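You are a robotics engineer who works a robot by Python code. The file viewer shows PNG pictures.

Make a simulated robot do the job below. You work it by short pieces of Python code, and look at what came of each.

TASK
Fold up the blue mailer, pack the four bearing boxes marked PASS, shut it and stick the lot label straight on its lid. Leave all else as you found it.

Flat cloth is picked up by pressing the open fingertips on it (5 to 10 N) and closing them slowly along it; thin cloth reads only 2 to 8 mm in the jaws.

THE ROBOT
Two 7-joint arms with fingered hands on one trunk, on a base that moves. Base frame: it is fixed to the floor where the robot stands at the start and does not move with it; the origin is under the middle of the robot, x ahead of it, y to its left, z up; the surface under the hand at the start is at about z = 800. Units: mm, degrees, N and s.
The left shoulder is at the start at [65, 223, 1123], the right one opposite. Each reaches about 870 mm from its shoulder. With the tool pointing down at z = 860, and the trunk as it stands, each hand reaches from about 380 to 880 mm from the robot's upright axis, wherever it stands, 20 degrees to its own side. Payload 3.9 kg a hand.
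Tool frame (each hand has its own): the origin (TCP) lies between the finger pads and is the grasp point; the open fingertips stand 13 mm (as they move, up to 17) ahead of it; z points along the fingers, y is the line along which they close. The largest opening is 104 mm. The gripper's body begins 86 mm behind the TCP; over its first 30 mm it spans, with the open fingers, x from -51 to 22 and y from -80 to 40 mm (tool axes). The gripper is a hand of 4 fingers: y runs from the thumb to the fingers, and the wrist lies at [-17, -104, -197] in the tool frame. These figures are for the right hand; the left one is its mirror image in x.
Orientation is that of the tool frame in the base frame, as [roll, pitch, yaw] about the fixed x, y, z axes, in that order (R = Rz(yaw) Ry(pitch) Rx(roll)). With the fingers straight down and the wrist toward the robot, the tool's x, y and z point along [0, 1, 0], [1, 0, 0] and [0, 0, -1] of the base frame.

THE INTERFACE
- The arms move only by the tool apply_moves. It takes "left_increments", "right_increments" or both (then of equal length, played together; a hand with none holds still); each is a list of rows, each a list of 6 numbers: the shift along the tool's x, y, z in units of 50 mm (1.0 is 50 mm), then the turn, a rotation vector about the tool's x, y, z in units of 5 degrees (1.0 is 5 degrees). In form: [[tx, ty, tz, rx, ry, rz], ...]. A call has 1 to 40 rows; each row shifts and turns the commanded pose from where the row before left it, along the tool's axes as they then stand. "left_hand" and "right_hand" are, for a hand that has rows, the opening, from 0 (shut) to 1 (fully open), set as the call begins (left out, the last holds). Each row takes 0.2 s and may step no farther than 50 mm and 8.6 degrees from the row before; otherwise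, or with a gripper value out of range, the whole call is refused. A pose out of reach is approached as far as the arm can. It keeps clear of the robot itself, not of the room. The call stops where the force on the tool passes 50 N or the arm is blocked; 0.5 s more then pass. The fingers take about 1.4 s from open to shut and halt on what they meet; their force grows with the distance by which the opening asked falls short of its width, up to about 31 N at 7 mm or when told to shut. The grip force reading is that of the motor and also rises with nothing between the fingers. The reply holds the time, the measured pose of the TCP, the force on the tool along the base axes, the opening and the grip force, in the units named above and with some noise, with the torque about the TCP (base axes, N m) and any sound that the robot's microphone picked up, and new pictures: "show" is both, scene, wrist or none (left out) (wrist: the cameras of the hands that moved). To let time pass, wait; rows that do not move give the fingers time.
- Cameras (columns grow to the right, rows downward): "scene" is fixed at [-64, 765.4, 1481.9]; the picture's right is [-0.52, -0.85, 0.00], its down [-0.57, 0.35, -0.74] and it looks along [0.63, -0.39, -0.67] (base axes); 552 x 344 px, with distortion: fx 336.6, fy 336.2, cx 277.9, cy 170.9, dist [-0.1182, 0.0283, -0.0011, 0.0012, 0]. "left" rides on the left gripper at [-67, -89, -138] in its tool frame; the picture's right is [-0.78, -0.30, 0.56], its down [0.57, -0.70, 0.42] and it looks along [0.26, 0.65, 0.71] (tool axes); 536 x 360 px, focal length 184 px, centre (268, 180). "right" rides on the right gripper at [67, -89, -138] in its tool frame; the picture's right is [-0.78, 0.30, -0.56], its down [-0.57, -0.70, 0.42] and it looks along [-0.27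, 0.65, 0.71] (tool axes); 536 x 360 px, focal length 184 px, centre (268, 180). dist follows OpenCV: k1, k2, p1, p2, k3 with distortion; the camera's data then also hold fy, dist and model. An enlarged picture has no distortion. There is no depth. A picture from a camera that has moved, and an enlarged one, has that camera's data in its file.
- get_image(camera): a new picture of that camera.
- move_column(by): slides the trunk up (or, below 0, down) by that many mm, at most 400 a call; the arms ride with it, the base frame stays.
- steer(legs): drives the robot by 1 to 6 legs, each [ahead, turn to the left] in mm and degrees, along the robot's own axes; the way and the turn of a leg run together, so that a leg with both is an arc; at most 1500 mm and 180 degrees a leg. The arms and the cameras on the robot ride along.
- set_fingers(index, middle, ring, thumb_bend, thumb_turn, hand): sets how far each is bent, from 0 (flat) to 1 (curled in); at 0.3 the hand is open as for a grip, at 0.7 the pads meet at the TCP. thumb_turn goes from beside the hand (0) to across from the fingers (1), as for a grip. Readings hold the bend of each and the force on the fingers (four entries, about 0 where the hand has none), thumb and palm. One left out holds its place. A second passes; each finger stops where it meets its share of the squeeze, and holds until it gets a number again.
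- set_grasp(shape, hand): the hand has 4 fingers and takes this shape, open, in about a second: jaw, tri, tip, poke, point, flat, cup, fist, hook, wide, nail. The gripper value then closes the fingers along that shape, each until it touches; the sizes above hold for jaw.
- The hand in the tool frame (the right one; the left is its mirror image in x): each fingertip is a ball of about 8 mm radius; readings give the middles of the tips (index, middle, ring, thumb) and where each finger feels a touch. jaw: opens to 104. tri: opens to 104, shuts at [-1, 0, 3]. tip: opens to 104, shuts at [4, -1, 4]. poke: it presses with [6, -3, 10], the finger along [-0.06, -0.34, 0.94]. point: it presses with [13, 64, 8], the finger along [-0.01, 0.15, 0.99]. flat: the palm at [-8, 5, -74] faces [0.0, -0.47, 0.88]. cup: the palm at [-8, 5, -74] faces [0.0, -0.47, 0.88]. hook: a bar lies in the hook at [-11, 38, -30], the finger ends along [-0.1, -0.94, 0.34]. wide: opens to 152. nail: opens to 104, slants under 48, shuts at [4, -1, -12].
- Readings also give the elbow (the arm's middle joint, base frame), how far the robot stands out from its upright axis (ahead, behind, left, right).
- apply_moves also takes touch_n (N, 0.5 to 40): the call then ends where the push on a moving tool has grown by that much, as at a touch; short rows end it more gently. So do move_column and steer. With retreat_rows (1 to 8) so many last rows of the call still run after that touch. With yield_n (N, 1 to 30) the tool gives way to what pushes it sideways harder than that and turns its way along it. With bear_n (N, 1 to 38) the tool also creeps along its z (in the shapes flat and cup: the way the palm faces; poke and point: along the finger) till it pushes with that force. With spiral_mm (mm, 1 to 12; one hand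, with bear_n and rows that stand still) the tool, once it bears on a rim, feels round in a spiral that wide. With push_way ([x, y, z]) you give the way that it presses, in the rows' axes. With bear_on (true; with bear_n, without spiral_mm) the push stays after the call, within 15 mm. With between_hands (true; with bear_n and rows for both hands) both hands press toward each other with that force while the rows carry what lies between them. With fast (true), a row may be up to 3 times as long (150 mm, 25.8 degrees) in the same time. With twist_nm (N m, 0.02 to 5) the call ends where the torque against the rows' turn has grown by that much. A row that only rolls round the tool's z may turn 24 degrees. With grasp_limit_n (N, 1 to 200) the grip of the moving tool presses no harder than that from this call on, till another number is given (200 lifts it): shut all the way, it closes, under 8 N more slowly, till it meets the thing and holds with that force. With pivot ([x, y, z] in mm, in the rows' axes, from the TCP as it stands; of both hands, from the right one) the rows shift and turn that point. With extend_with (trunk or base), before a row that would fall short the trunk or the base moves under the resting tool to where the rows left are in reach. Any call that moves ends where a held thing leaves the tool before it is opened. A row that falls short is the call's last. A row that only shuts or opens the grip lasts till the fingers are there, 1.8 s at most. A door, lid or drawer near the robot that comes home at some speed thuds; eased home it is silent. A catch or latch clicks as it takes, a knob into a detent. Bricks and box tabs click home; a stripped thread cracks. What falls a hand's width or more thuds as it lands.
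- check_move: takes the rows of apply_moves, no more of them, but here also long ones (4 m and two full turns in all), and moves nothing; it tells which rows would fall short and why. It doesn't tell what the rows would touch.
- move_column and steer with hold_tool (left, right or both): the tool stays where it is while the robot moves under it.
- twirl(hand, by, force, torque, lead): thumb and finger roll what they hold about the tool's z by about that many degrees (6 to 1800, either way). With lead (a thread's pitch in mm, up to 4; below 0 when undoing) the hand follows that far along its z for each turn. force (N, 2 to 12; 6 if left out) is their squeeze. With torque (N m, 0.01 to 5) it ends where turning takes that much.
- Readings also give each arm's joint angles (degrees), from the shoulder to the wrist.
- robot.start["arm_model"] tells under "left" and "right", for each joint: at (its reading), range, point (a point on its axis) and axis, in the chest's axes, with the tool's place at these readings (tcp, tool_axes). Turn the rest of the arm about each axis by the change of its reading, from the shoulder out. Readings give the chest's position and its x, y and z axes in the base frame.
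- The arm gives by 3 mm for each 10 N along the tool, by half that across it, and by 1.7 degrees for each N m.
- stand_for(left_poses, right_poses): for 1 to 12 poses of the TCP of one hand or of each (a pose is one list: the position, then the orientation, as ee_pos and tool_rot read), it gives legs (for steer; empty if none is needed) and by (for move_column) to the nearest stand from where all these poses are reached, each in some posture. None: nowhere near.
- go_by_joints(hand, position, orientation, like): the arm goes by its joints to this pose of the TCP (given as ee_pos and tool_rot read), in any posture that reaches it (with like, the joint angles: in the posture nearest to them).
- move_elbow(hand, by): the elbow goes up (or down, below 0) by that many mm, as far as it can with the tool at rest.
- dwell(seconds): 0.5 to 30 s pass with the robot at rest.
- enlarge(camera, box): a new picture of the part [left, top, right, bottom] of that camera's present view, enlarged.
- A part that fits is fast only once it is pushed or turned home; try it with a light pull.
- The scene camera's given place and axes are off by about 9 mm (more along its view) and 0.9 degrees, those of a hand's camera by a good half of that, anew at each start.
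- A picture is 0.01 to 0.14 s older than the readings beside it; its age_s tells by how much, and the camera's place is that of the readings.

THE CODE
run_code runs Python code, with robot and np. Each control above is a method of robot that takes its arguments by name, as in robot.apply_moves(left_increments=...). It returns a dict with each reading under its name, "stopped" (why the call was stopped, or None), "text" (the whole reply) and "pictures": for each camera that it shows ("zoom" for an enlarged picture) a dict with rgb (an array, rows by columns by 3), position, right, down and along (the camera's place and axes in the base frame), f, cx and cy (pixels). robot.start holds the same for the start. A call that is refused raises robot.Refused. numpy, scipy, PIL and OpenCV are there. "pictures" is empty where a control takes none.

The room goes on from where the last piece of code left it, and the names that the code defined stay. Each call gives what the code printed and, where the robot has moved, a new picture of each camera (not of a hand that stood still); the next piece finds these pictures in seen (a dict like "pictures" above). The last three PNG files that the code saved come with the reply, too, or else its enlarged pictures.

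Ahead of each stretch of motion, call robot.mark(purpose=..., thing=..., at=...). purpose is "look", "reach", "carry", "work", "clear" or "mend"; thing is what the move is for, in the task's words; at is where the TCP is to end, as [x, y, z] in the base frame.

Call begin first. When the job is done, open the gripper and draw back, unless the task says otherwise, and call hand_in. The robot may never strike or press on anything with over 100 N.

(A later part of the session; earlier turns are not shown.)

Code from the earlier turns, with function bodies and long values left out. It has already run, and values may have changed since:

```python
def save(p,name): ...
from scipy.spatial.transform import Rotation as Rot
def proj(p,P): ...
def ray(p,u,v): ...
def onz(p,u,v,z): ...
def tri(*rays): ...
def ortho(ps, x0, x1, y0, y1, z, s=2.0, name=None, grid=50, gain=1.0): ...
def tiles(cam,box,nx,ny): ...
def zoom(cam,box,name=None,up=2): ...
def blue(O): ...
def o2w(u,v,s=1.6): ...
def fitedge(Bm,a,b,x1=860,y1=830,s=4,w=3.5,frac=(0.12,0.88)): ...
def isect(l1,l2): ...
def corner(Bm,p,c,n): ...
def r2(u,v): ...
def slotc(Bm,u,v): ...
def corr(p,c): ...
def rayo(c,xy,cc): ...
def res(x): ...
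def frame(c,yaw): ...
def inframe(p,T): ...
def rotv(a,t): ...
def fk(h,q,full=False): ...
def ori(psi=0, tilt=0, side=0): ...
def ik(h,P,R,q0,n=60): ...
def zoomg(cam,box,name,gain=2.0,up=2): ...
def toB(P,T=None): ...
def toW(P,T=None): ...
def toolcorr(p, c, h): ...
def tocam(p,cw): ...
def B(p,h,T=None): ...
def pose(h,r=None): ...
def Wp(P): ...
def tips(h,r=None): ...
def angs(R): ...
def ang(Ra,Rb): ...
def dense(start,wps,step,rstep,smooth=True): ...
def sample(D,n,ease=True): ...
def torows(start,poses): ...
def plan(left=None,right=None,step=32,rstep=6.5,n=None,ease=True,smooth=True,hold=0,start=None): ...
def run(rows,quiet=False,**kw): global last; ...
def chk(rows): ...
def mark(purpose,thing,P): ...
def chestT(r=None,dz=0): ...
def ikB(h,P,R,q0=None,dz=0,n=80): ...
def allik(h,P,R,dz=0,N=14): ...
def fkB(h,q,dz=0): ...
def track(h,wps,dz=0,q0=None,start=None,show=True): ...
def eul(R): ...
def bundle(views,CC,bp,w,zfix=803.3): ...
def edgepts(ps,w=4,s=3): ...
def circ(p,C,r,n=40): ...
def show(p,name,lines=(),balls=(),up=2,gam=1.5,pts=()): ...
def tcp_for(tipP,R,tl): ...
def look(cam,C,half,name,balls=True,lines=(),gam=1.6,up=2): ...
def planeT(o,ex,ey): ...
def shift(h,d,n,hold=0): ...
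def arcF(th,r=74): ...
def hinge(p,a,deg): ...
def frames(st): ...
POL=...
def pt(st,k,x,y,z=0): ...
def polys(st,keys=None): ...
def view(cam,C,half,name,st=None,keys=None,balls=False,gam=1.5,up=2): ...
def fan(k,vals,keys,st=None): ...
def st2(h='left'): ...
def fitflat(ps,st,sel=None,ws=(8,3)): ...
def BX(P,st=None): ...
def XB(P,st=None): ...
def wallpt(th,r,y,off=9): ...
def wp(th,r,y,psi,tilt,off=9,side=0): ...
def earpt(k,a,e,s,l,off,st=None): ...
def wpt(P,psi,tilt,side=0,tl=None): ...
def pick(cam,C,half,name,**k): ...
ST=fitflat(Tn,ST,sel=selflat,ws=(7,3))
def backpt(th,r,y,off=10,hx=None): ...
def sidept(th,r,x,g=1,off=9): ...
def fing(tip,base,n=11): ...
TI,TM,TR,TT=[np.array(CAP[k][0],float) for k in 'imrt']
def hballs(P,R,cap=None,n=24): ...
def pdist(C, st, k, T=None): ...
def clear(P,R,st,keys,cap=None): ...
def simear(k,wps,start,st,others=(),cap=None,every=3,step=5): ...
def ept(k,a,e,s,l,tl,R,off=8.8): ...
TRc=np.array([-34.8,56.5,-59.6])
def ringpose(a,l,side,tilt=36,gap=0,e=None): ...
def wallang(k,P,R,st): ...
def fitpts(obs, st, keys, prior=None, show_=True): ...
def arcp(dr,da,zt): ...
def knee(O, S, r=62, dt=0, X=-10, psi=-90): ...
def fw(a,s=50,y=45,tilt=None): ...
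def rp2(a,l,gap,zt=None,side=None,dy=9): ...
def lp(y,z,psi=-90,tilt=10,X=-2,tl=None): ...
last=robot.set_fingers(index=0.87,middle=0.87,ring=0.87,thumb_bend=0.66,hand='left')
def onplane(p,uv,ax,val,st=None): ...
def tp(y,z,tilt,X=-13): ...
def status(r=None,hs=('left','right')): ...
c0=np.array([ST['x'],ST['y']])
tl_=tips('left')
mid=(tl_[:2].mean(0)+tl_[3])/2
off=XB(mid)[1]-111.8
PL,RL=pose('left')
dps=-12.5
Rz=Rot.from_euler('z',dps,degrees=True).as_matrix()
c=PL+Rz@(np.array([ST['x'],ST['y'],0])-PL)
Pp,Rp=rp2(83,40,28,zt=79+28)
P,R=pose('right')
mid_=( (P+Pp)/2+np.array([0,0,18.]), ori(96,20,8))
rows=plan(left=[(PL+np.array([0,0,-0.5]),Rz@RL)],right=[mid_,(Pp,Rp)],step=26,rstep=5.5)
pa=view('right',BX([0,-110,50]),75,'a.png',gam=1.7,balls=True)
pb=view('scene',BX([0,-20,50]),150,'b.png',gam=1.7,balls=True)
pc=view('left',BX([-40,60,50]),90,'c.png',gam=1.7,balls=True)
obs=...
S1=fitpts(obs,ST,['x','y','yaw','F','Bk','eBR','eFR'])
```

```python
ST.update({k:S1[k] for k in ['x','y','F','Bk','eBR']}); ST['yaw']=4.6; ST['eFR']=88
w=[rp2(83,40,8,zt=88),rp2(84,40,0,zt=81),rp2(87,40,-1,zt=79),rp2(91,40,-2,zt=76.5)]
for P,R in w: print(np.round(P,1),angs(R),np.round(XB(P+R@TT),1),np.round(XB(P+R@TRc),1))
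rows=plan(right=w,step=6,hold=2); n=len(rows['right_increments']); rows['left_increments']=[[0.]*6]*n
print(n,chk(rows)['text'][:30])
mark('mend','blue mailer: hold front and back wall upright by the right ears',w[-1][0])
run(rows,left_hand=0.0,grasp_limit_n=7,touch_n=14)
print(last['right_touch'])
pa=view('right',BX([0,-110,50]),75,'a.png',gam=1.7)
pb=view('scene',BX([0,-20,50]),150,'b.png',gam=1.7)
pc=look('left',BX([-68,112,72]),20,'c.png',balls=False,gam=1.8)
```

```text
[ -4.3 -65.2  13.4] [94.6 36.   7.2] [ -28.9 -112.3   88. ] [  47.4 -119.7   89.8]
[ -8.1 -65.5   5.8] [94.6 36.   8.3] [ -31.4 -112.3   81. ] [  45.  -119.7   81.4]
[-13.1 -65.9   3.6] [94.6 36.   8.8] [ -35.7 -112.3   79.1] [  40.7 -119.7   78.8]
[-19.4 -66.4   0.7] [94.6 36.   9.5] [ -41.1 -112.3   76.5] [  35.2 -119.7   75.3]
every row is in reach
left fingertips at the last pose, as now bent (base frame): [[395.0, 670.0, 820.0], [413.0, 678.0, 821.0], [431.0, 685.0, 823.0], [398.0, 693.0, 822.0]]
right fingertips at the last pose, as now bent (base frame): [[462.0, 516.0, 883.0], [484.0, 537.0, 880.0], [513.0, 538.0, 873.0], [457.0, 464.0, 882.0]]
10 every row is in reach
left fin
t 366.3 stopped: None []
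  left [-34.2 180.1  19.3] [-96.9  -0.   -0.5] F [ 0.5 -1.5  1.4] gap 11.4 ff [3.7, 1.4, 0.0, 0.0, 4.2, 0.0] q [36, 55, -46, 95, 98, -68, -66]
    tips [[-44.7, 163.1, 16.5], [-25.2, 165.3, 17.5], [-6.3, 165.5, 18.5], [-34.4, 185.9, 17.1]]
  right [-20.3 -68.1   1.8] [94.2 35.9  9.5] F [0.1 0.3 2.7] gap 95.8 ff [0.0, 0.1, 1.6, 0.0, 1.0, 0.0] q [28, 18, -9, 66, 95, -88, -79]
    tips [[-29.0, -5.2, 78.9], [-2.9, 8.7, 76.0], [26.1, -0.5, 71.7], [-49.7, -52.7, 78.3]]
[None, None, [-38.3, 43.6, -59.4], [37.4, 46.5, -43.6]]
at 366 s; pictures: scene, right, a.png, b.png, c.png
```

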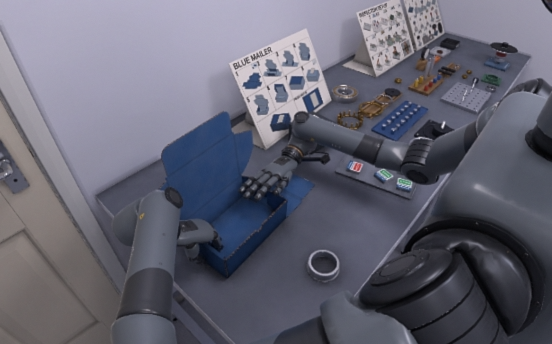

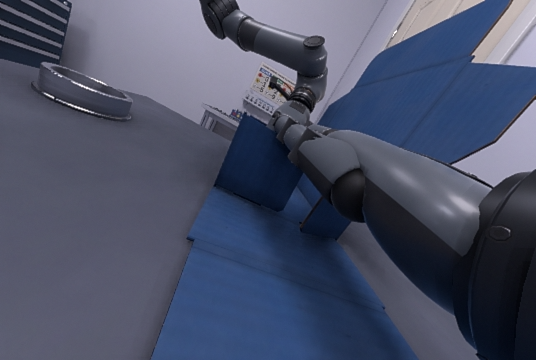

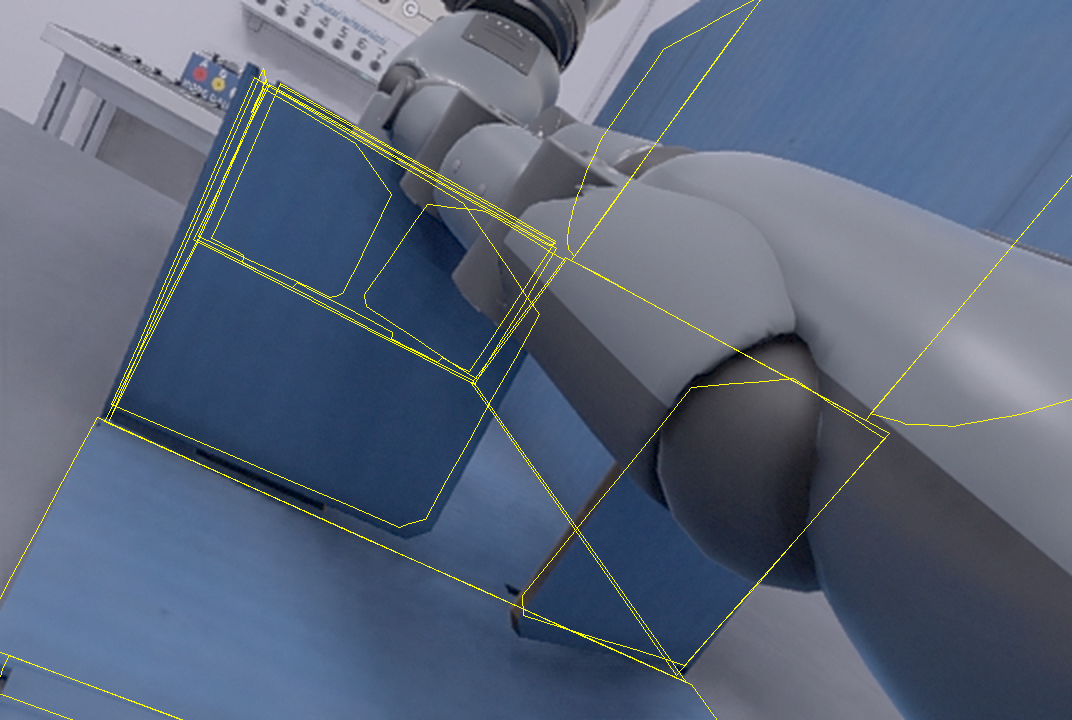

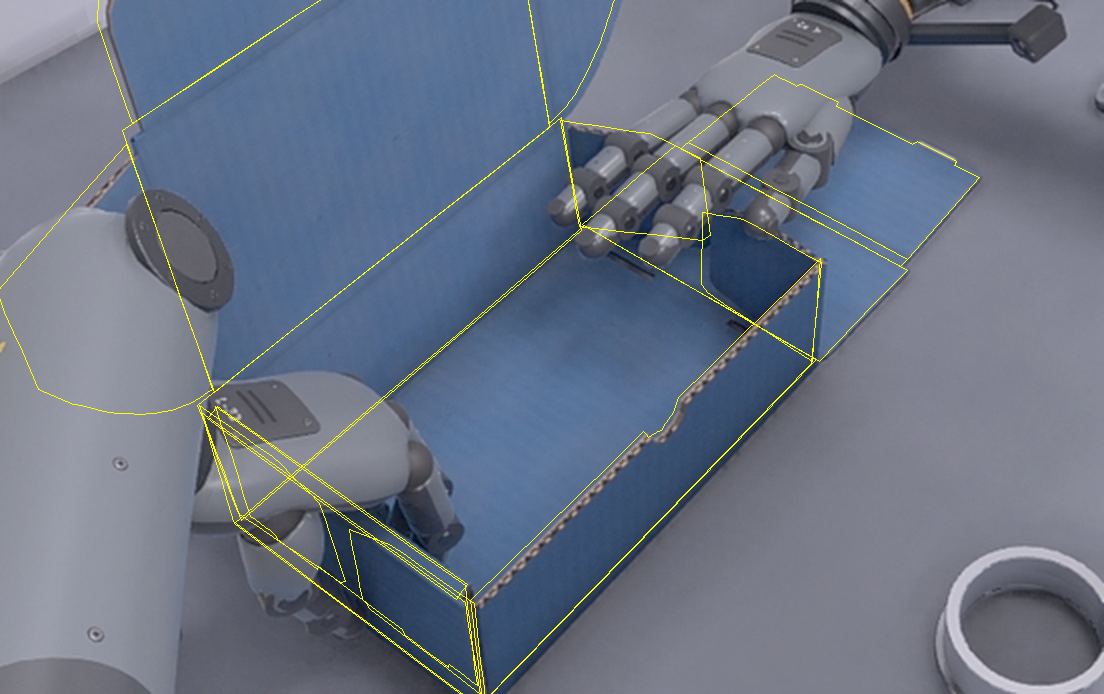

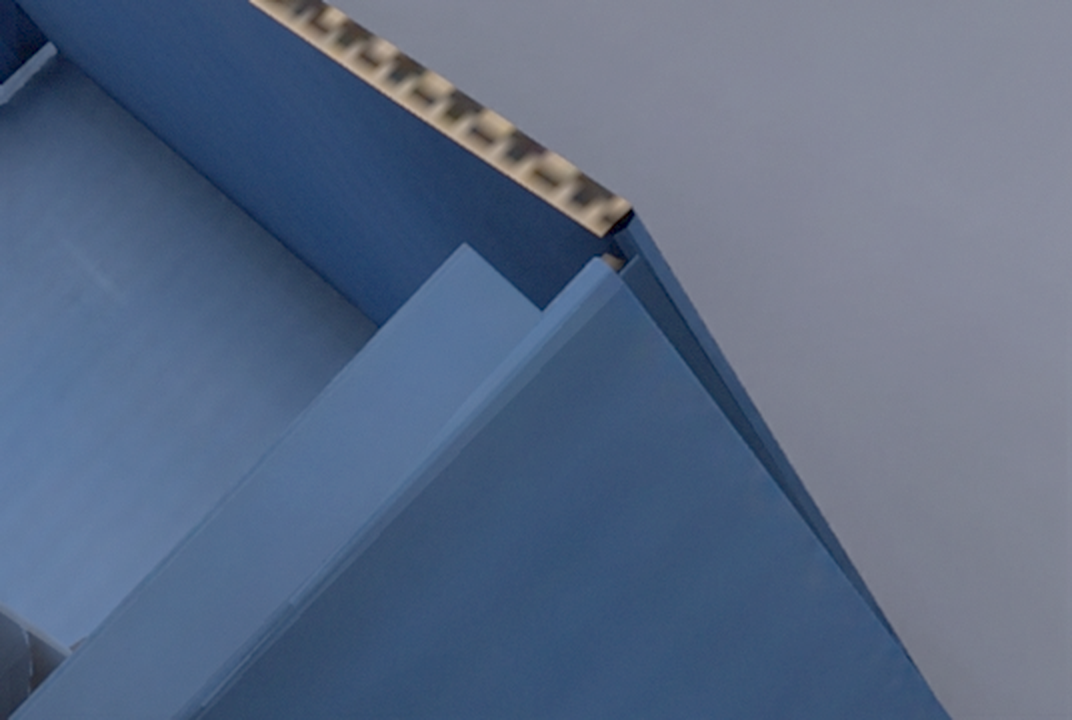

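```python
rows=shift('right',[-2.5,0,-8],5,hold=1)
run(rows,touch_n=7)
print(last['right_touch']); status(hs=('left',))
pa=view('right',BX([0,-110,50]),75,'a.png',gam=1.7)
pb=view('scene',BX([0,-20,50]),150,'b.png',gam=1.7)
pc=look('left',BX([-68,112,72]),20,'c.png',balls=False,gam=1.8)
```

```text
t 367.6 stopped: stopped in row 4 (right hand): the force on the tool changed by as much as was asked; the commanded pose now lies on the row's line, as far along as the tool got ["stopped in row 4 (right hand): the force on the tool changed by as much as was asked; the commanded pose now lies on the row's line, as far along as the tool got"]
  right [-19.5 -66.    2.3] [94.2 35.9  9.3] F [0.6 0.3 3.1] gap 95.8 ff [0.1, 0.0, 1.4, 0.0, 1.7, 0.0] q [28, 18, -9, 66, 95, -88, -79]
    tips [[-28.5, -3.0, 79.4], [-2.3, 10.8, 76.6], [27.3, 2.7, 70.6], [-48.9, -49.6, 78.3]]
[None, None, [-37.3, 44.6, -59.7], [37.3, 46.2, -43.8]]
t 367.6 stopped: stopped in row 4 (right hand): the force on the tool changed by as much as was asked; the commanded pose now lies on the row's line, as far along as the tool got ["stopped in row 4 (right hand): the force on the tool changed by as much as was asked; the commanded pose now lies on the row's line, as far along as the tool got"]
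  left [-34.1 180.4  19.2] [-96.9  -0.   -0.5] F [ 0.9 -1.5  0.7] gap 11.1 ff [3.5, 1.2, 0.1, 0.0, 4.0, 0.0] q [36, 55, -46, 95, 98, -68, -66]
    tips [[-44.6, 163.4, 16.4], [-25.1, 165.6, 17.4], [-6.2, 165.7, 18.4], [-34.3, 186.2, 17.0]]
at 368 s; pictures: scene, a.png, b.png, c.png
```

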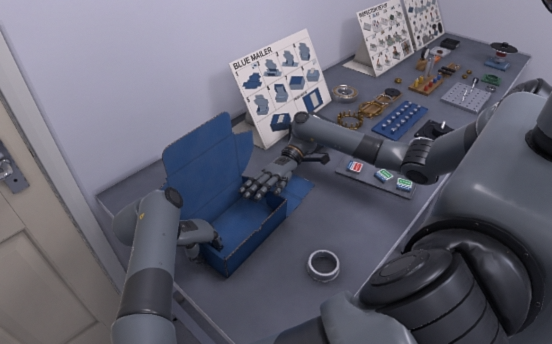

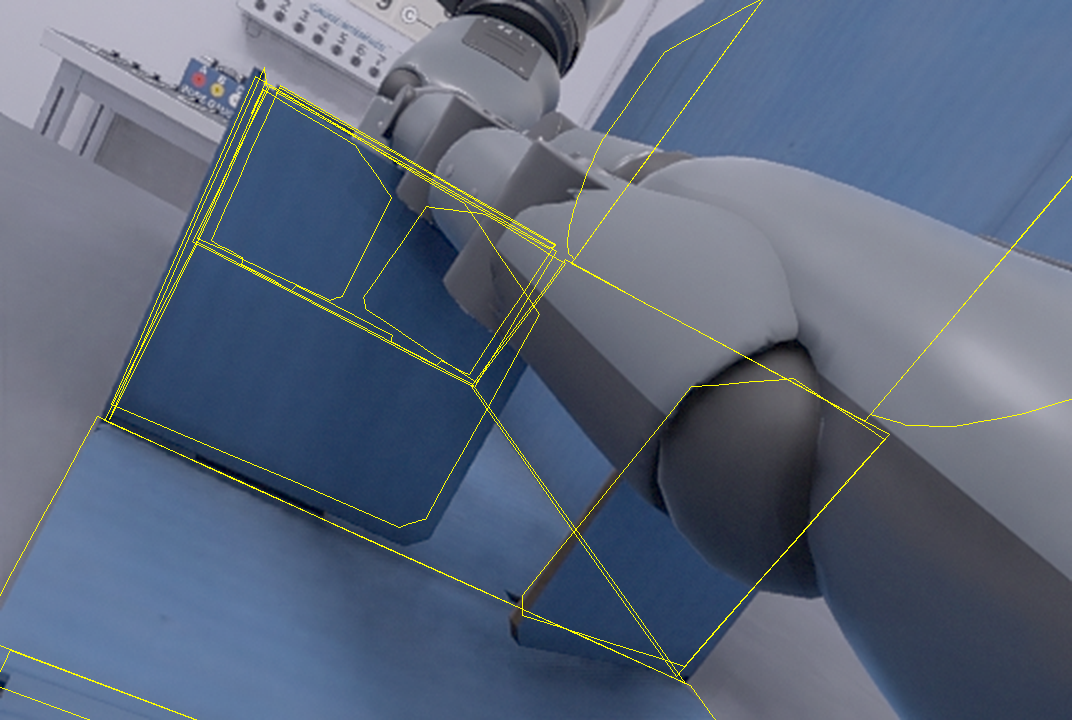

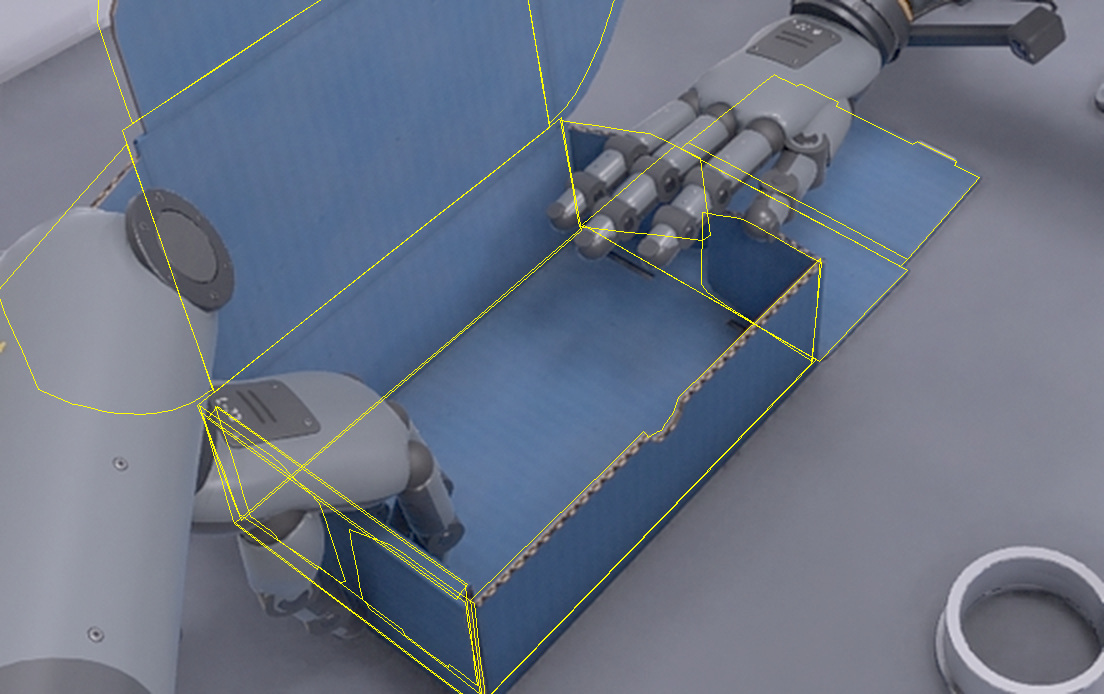

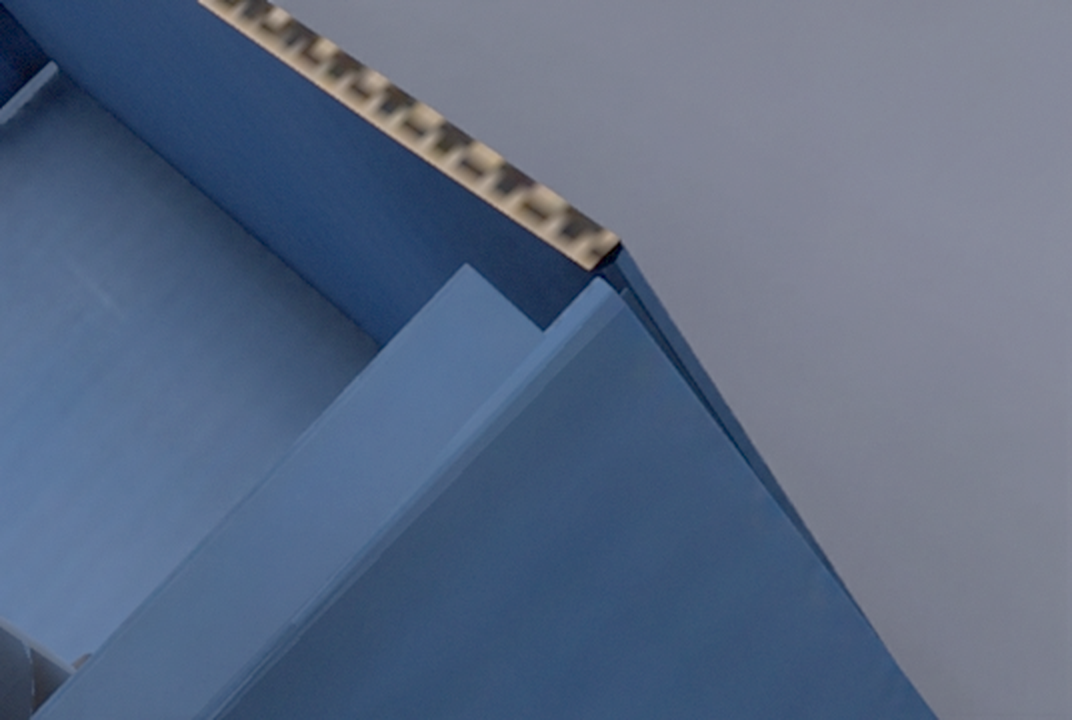

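```python
mark('work','blue mailer: left inner wall, tabs down into the slots',pose('left')[0]+[0,0,-7])
rows=shift('left',[0,0,-8],6,hold=2)
run(rows,left_hand=0.0,grasp_limit_n=200)
print(last['left_touch']); status(hs=('right',))
pc=look('left',BX([-68,112,72]),20,'c.png',balls=False,gam=1.8)
pb=look('scene',BX([-30,112,50]),55,'b.png',balls=False,gam=1.8)
```

```text
t 369.6 stopped: None []
  left [-34.7 179.7  17.4] [-96.7   0.3  -0.1] F [-0.7  2.9 13.2] gap 10.8 ff [16.7, 8.4, 1.2, 0.0, 29.0, 0.1] q [36, 55, -46, 95, 98, -68, -66]
    tips [[-44.2, 164.0, 13.8], [-25.4, 165.2, 15.1], [-6.7, 165.1, 16.9], [-33.9, 183.4, 16.2]]
[[-9.0, 12.5, 3.2], [10.3, 8.9, 2.4], [29.1, 4.2, 0.2], [1.2, 0.7, 2.3]]
t 369.6 stopped: None []
  right [-20.7 -65.8   3. ] [94.2 35.8  9.3] F [-0.8  0.5  0.6] gap 95.8 ff [0.0, 0.0, 1.0, 0.0, 0.9, 0.0] q [28, 18, -9, 65, 95, -88, -79]
    tips [[-29.7, -2.7, 80.0], [-3.6, 11.1, 77.2], [26.0, 2.9, 72.5], [-51.2, -49.8, 80.0]]
at 370 s; pictures: scene, c.png, b.png
```

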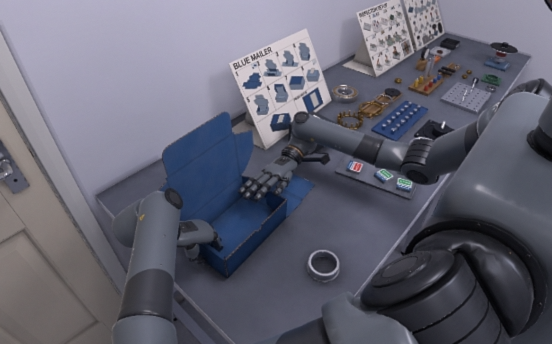

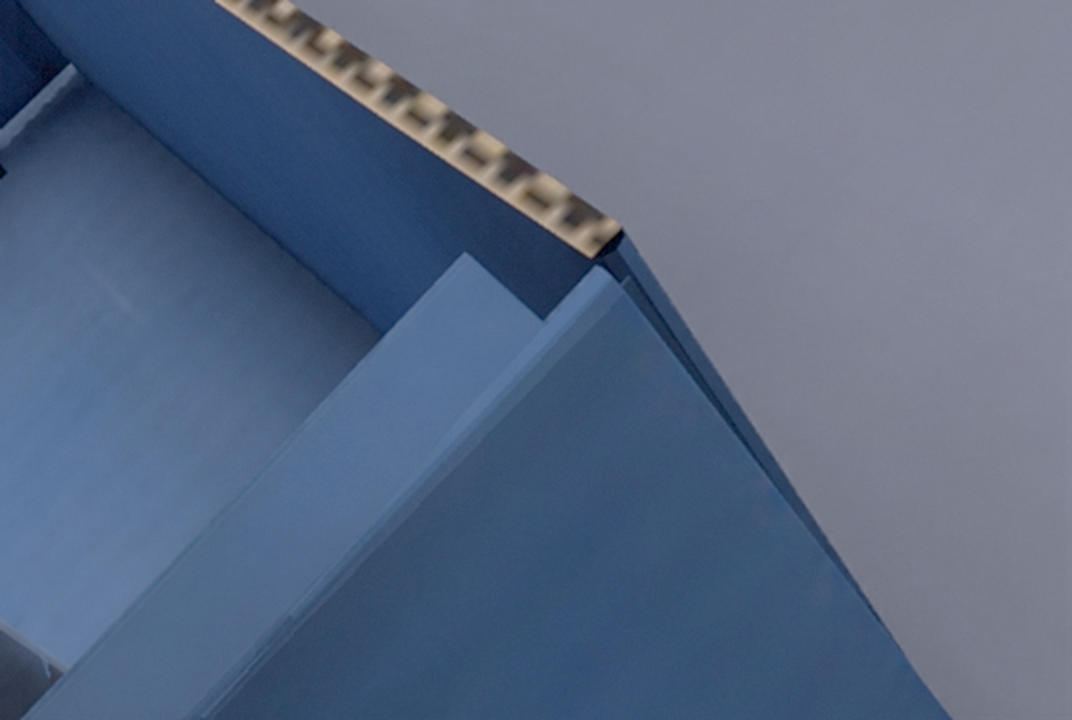

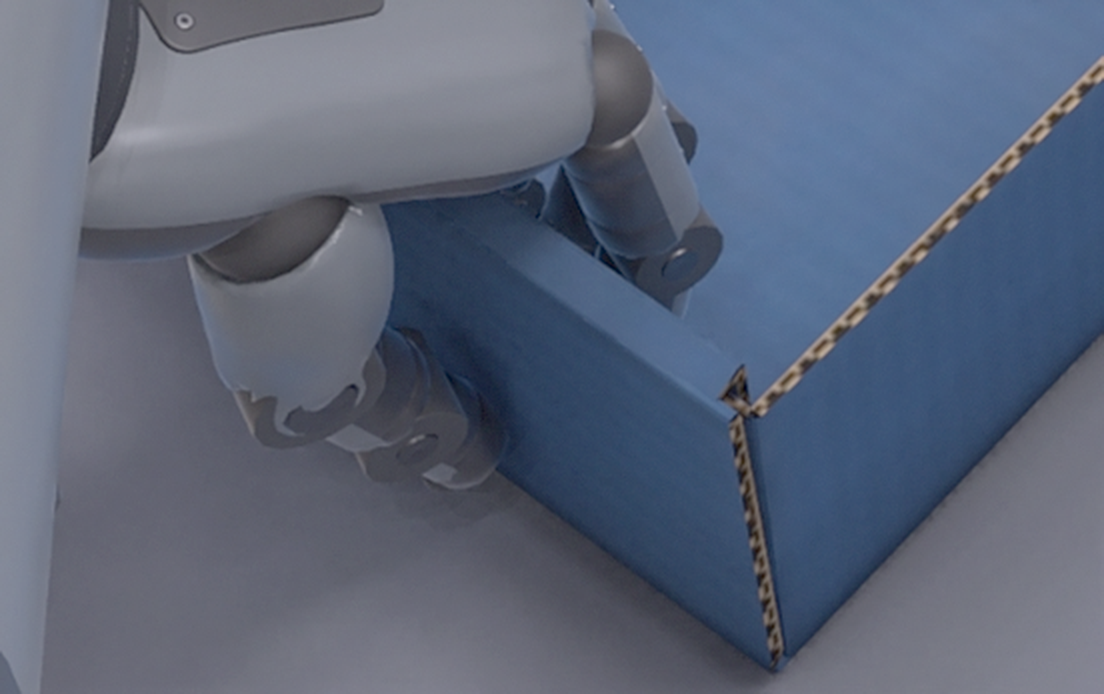

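```python
tl_=tips('left'); print(XB(tl_[0]),XB(tl_[1]),XB(tl_[2]),XB(tl_[3]))
PL,RL=pose('left'); tc=[PL+RL@np.array(t) for t in last['left_touch']]; print(np.round([XB(t) for t in tc],1))
ST['F']=89; ST['Bk']=88; ST['SL']=70; ST['IL']=110
print(onplane(pc,(465,253),2,77.0),onplane(pc,(598,266),2,74.5),onplane(pc,(610,245),2,72.5))
PK=np.array([6,-3,10.]); PKd=np.array([-0.06,-0.34,0.94]); PKc=PK-8*PKd
Rk=ori(55+ST['yaw'],28,-10)
Pk=tcp_for(BX([-55,108.5,77+8+18]),Rk,PKc)
P,R=pose('right')
w1=[(P+np.array([0,0,35.]),R),(BX([-30,-70,75]),ori(85,33,4))]
rows=plan(right=w1,step=26); print(len(rows['right_increments']),chk(rows)['text'][:30])
r2=plan(right=[(Pk+np.array([-12,-25,20.]),Rk),(Pk,Rk)],start={'right':w1[-1]})
print(robot.check_move(right_increments=rows['right_increments']+r2['right_increments'])['text'])
print(np.round(Pk),np.round(XB(Pk+Rk@np.array([-45,40,-40]))),np.round(XB(Pk+Rk@np.array([12,35,-40]))))
```

```text
[-18.75619679 101.27939399  13.76519612] [  0.03533272 100.8859381   15.11560756] [18.690188   99.29816194 16.87212153] [ -6.89615867 119.72155062  16.24438039]
[[-19.3 105.6  14.2]
 [  0.3 105.3  15. ]
 [ 19.7 106.2  17.1]
 [ -7.  115.1  15.1]]
[-69.42075637 107.15326194  77.        ] [-73.64410503 113.42314484  74.5       ] [-75.44506431 110.27089959  72.5       ]
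every row is in reach
right fingertips at the last pose, as now bent (base frame): [[426.0, 571.0, 951.0], [451.0, 588.0, 950.0], [480.0, 584.0, 947.0], [413.0, 520.0, 950.0]]
6 every row is in reach
right fi
right hand would fall short: row 14 (row 14: the arm would meet the other arm; short by 14.0 mm and 0.0 degrees; the last pose is in reach with the trunk moved by 50.0 mm; with extend_with the robot looks for a place from which the rows are in reach)
right fingertips at the last pose, as now bent (base frame): [[354.0, 738.0, 971.0], [384.0, 743.0, 976.0], [409.0, 728.0, 981.0], [321.0, 698.0, 969.0]]
[-76. 165. 106.] [-13.  98. 168.] [-61. 126. 155.]
at 370 s; pictures: scene
```

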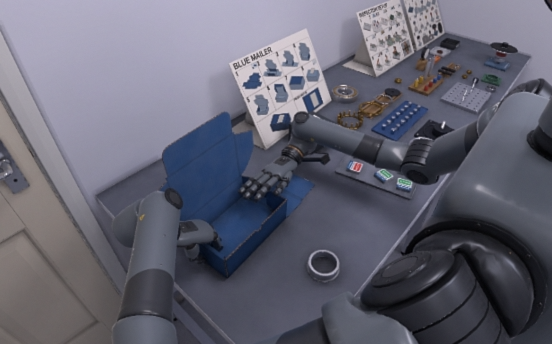

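```python
mark('reach','blue mailer: top of the left inner wall',tcp_for(BX([-55,107,77+8+18]),Rk,PKc))
run(rows)
last=robot.set_grasp(shape='poke',hand='right'); status()
print(last['right_fingertips'],last['right_bend'])
for psi,tilt,side,X in [(55,28,-10,-55),(55,28,-20,-58),(45,35,-15,-58),(65,30,-20,-58),(30,40,-10,-58)]:
    Rk=ori(psi+ST['yaw'],tilt,side); Pk=tcp_for(BX([X,107,77+8+18]),Rk,PKc)
    r2=plan(right=[(Pk+np.array([-12,-25,20.]),Rk),(Pk,Rk),(Pk-[0,0,26],Rk)])
    print(psi,tilt,side,len(r2['right_increments']),robot.check_move(**r2)['text'].split('\n')[0])
```

```text
t 372.0 stopped: None []
  right [-38.8  -6.8  72.5] [85.1 33.1  4.5] F [-0.3  0.5 -0.4] gap 95.8 ff [0.0, 0.0, 0.1, 0.0, 0.1, 0.0] q [16, 17, -13, 98, 84, -75, -59]
    tips [[-44.1, 60.9, 145.8], [-16.0, 70.5, 144.7], [11.8, 58.1, 141.3], [-73.4, 17.2, 145.9]]
t 372.9 stopped: None []
  left [-34.8 179.3  17.2] [-96.7   0.3  -0.2] F [-0.7  2.  13.6] gap 10.8 ff [18.2, 8.2, 2.0, 0.1, 30.5, 0.0] q [36, 55, -46, 95, 98, -68, -66]
    tips [[-45.1, 164.2, 14.1], [-25.6, 164.8, 14.9], [-6.7, 165.4, 17.9], [-34.3, 183.3, 15.2]]
  right [-38.8  -7.4  72.5] [85.1 33.1  4.5] F [ 0.5 -1.   1. ] gap 0.0 ff [0.0, 0.1, 0.0, 0.0, 0.1, 0.0] q [16, 17, -13, 98, 84, -75, -59]
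    tips [[-45.1, -11.1, 68.6], [-27.2, -34.3, 105.8], [-8.9, -41.5, 106.1], [-55.9, -22.0, 103.2]]
[[5.6, -5.9, 1.3], [-11.2, -2.9, -42.8], [-30.0, -6.6, -47.4], [18.1, 2.6, -33.4]] [0.73, 0.91, 0.91, 1.0, 0.84]
55 28 -10 8 every row is in reach
55 28 -20 9 every row is in reach
45 35 -15 10 every row is in reach
65 30 -20 9 every row is in reach
30 40 -10 11 every row is in reach
at 373 s; pictures: scene, right
```

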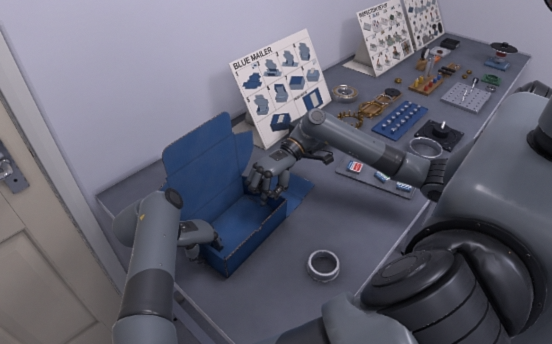

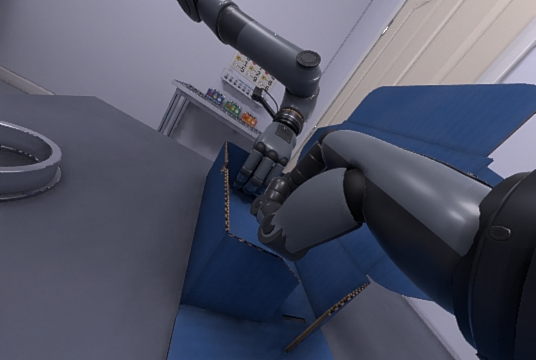

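```python
PKc=np.array([5.6,-5.9,1.3])
Rk=ori(55+ST['yaw'],27,-10); Pk=tcp_for(BX([-54,107,77+8+9]),Rk,PKc)
P,R=pose('right')
rows=plan(right=[(P+np.array([-8,45,32.]),ori(76,31,0)),(Pk+np.array([-4,-22,16.]),Rk),(Pk,Rk)],step=26)
print(len(rows['right_increments']),robot.check_move(**rows)['text'].split('\n')[0])
run(rows)
print(XB(tips('right')[0]))
pc=look('left',BX([-58,108,82]),25,'c.png',balls=True,gam=1.8)
pa=look('right',BX([-54,108,70]),50,'a.png',balls=True,gam=1.8)
pb=look('scene',BX([-50,108,80]),60,'b.png',balls=True,gam=1.8)
```

```text
9 every row is in reach
t 375.2 stopped: None []
  right [-75.5 170.   99.5] [ 59.9  26.8 -10.2] F [-1.   0.8  1.1] gap 0.0 ff [0.0, 0.0, 0.0, 0.0, 0.1, 0.0] q [14, 9, -52, 109, 10, -46, -4]
    tips [[-86.3, 162.2, 96.3], [-83.8, 147.6, 140.0], [-72.5, 133.5, 148.8], [-101.7, 169.3, 126.3]]
[-60.90539307 102.8223655   96.34641298]
at 375 s; pictures: scene, right, c.png, a.png, b.png
```

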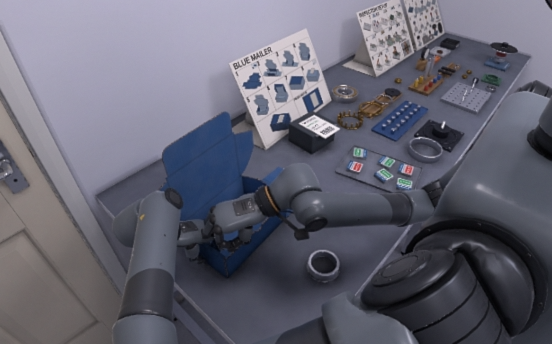

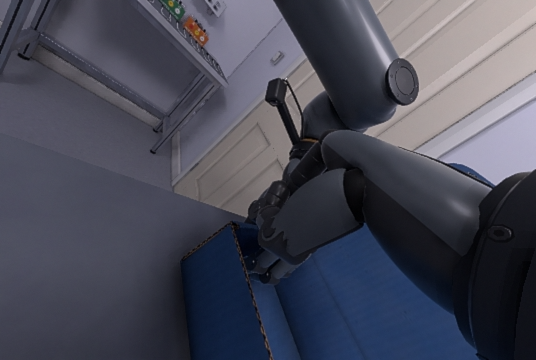

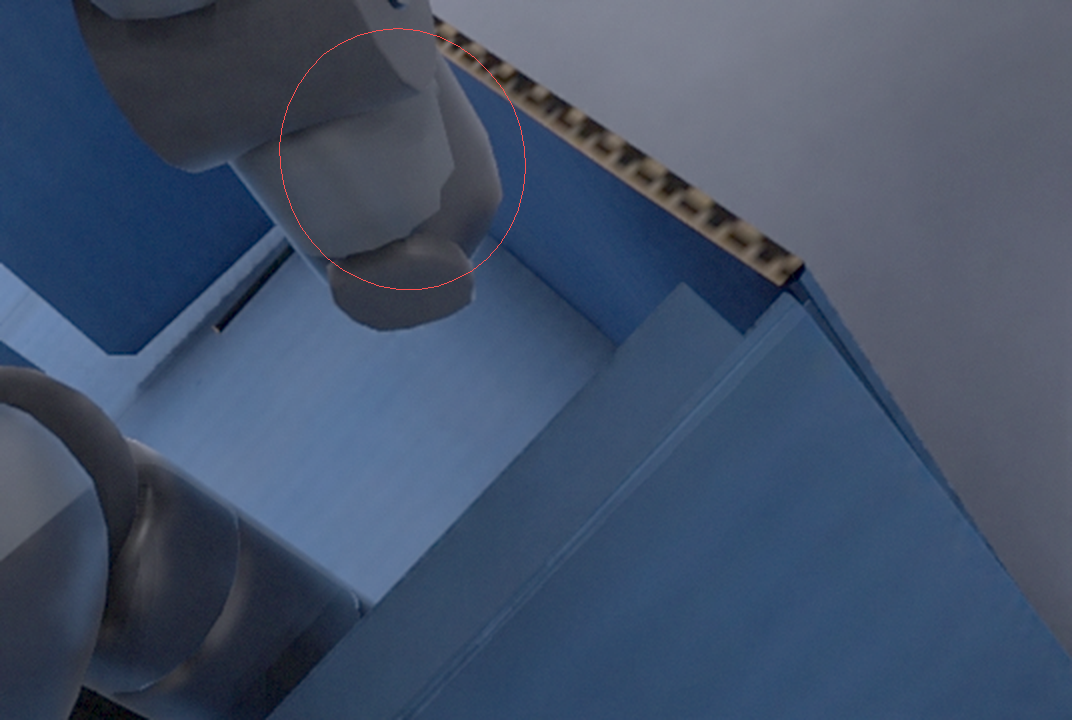

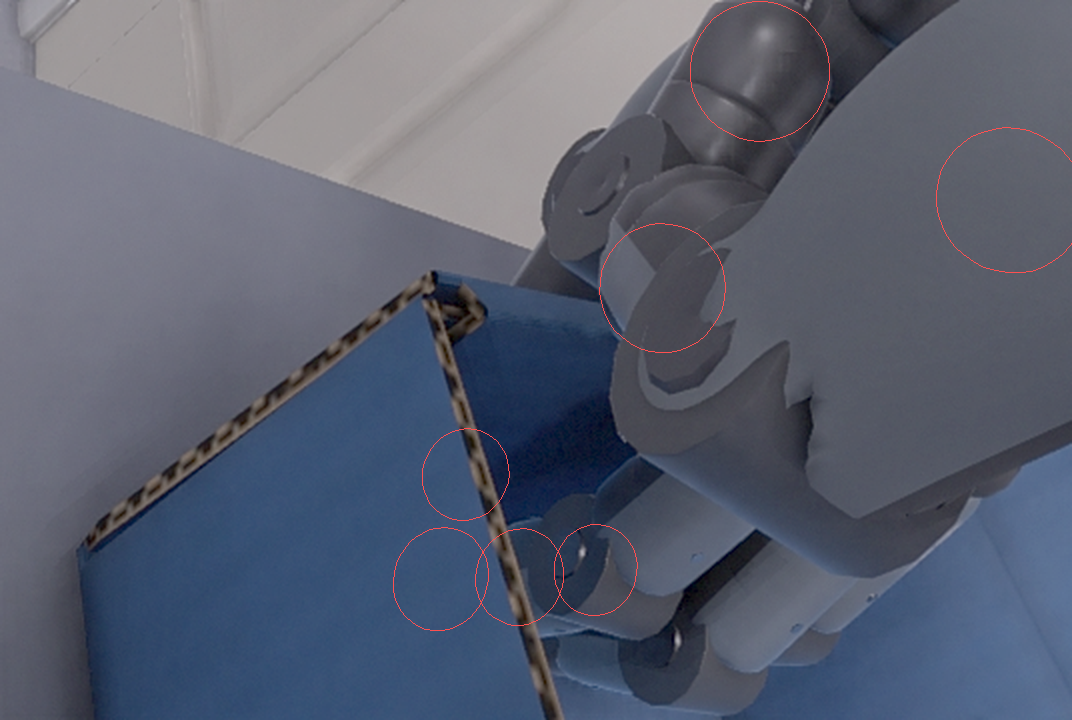

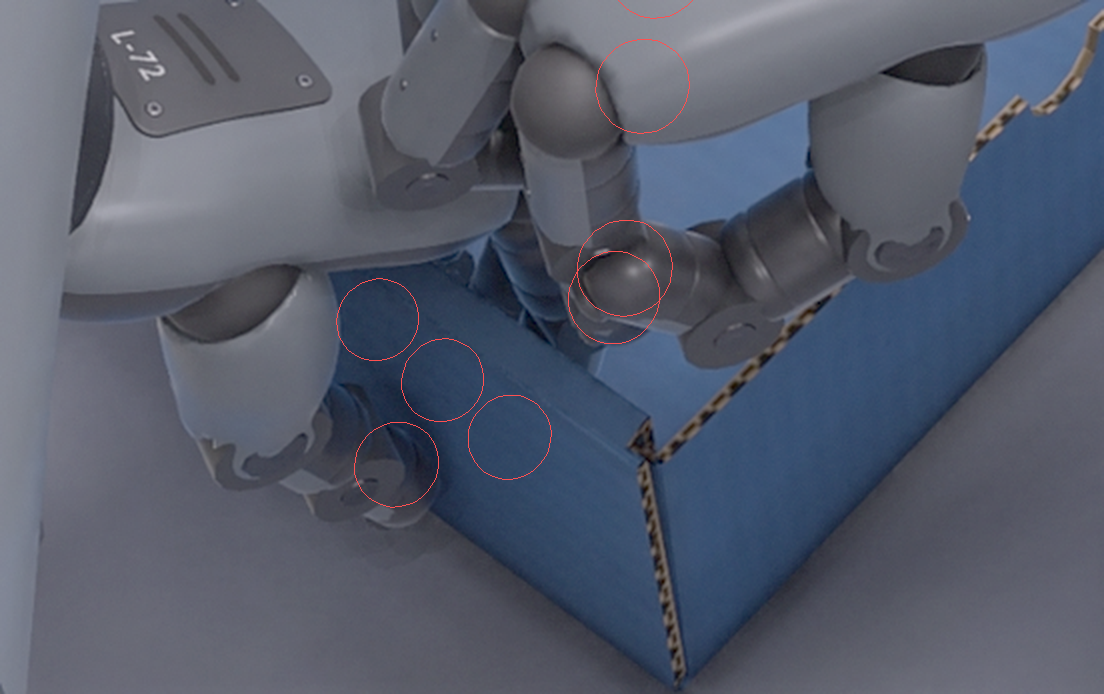

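```python
print(last['right_fingertips'],last['right_bend'],last['right_shape'])
P,R=pose('right'); print(P-Pk)
o,d=ray(pc,400/2,292/2); o2,d2=ray(pb,600/2,325/2)
X_,res=tri((o,d),(o2,d2)); print(XB(X_),res, R.T@(X_-P))
o,d=ray(pc,683/2,283/2); o2,d2=ray(pb,649/2,417/2); o3,d3=ray(pa,486/2,313/2)
X_,res=tri((o,d),(o2,d2),(o3,d3)); print('strip corner',XB(X_),res)
X_,res=tri((o,d),(o3,d3)); print('strip corner L/R',XB(X_),res)
pa2=look('right',BX([-70,110,75]),14,'a.png',balls=False,gam=2.0)
```

```text
[[5.9, -11.8, -3.6], [-11.2, -3.3, -45.5], [-29.4, -6.6, -53.6], [17.2, 1.4, -33.3]] [0.75, 0.93, 0.95, 1.0, 0.85] poke
[-2.28994268  1.49552867  0.71396658]
[-56.43141824 104.12494821  89.31238666] [2.2751275693700257, 2.2751275693700337] [  4.25742827 -11.92486758   4.67508701]
strip corner [-70.84159663 108.451664    76.79028659] [1.8461325453502246, 1.402457095418633, 0.8311524146777841]
strip corner L/R [-69.92766224 108.91410217  77.11008971] [1.16380271728658, 1.1638027172866254]
at 375 s; pictures: a.png
```

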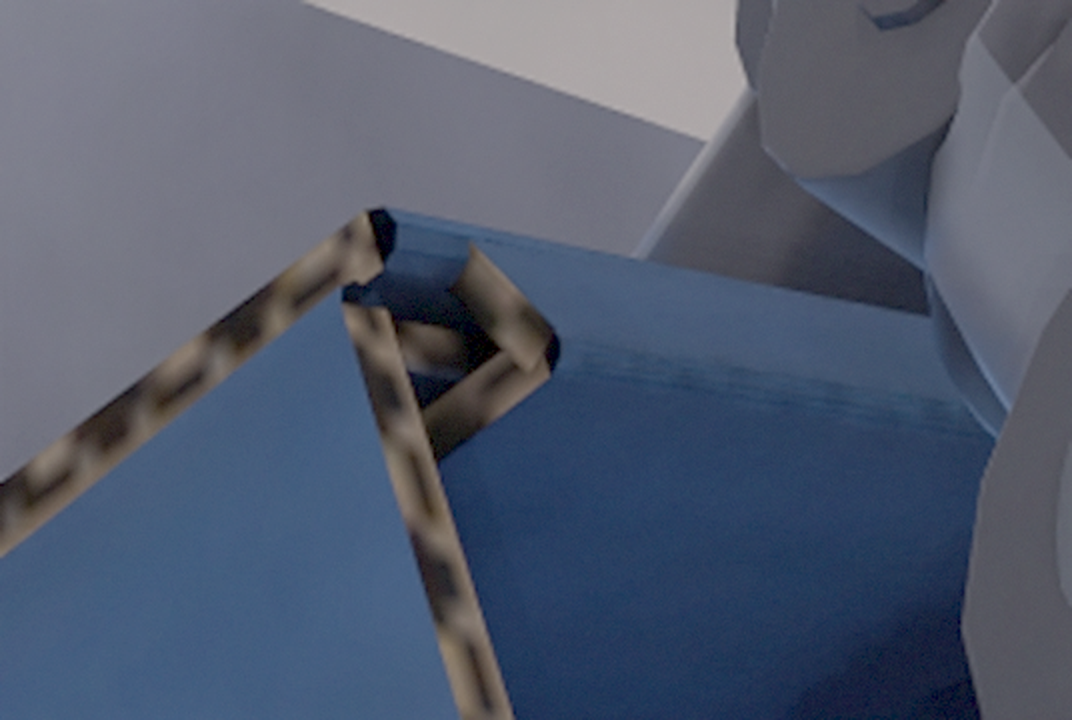

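```python
def sang(p,a,b,X=-70.5):
    A=onplane(p,a,0,X);B_=onplane(p,b,0,X);d=B_-A;print(np.round(A,1),np.round(B_,1),'len',round(np.linalg.norm(d),1),'S',round(np.degrees(np.arctan2(abs(d[1]),d[2])),1))
sang(pa2,(472,243),(552,333)); sang(pa2,(450,288),(530,372))
tp0=XB(tips('right')[0]); d=BX([-55,108.3,89])-BX(tp0); print(d)
P,R=pose('right')
rows=plan(right=[(P+d*[0.8,0.8,0.4],R),(P+d,R),(P+d-[0,0,3],R)],step=5,ease=False)
mark('work','blue mailer: press the top of the left inner wall down',P+d-[0,0,5])
run(rows,touch_n=4)
print(XB(tips('right')[0]),last['right_touch'],last['right_fingertips'])
pc=look('left',BX([-58,108,80]),20,'c.png',balls=False,gam=1.8)
pa2=look('right',BX([-66,110,77]),16,'a.png',balls=False,gam=2.0)
```

```text
[-70.5 115.7  74.1] [-70.5 110.2  76.5] len 5.9 S 66.7
[-70.5 114.6  72.5] [-70.5 109.4  74.9] len 5.8 S 64.6
[ 5.44707069  5.93359655 -7.34641298]
t 376.5 stopped: None []
  right [-69.4 174.4  89.5] [ 59.9  26.8 -10.2] F [0.5 0.6 0.1] gap 0.0 ff [0.0, 0.0, 0.1, 0.1, 0.0, 0.0] q [18, 11, -54, 106, 9, -42, 2]
    tips [[-79.8, 166.6, 84.9], [-77.6, 152.0, 130.0], [-66.3, 137.8, 138.8], [-95.6, 173.7, 116.3]]
Traceback (most recent call last):
  File "code154", line 10, in <module>
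    print(XB(tips('right')[0]),last['right_touch'],last['right_fingertips'])
                               ~~~~^^^^^^^^^^^^^^^
KeyError: 'right_touch'
at 376 s; pictures: scene, right
```

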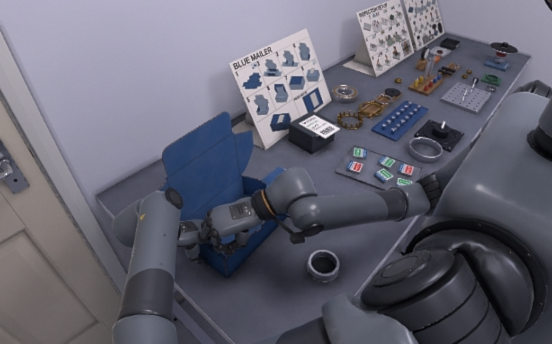

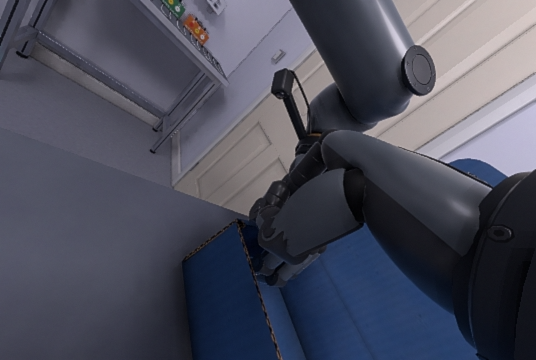

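```python
print(XB(tips('right')[0]),last.get('right_touch'),last['right_fingertips'])
pc=look('left',BX([-58,108,80]),20,'c.png',balls=True,gam=1.8)
pa2=look('right',BX([-64,110,77]),16,'a.png',balls=True,gam=2.0)
pb=look('scene',BX([-55,108,80]),40,'b.png',balls=False,gam=1.8)
```

```text
[-53.99671944 106.65648321  84.91237495] None [[5.8, -12.3, -2.2], [-11.2, -3.3, -45.5], [-29.4, -6.6, -53.6], [17.2, 1.4, -33.3]]
at 376 s; pictures: c.png, a.png, b.png
```

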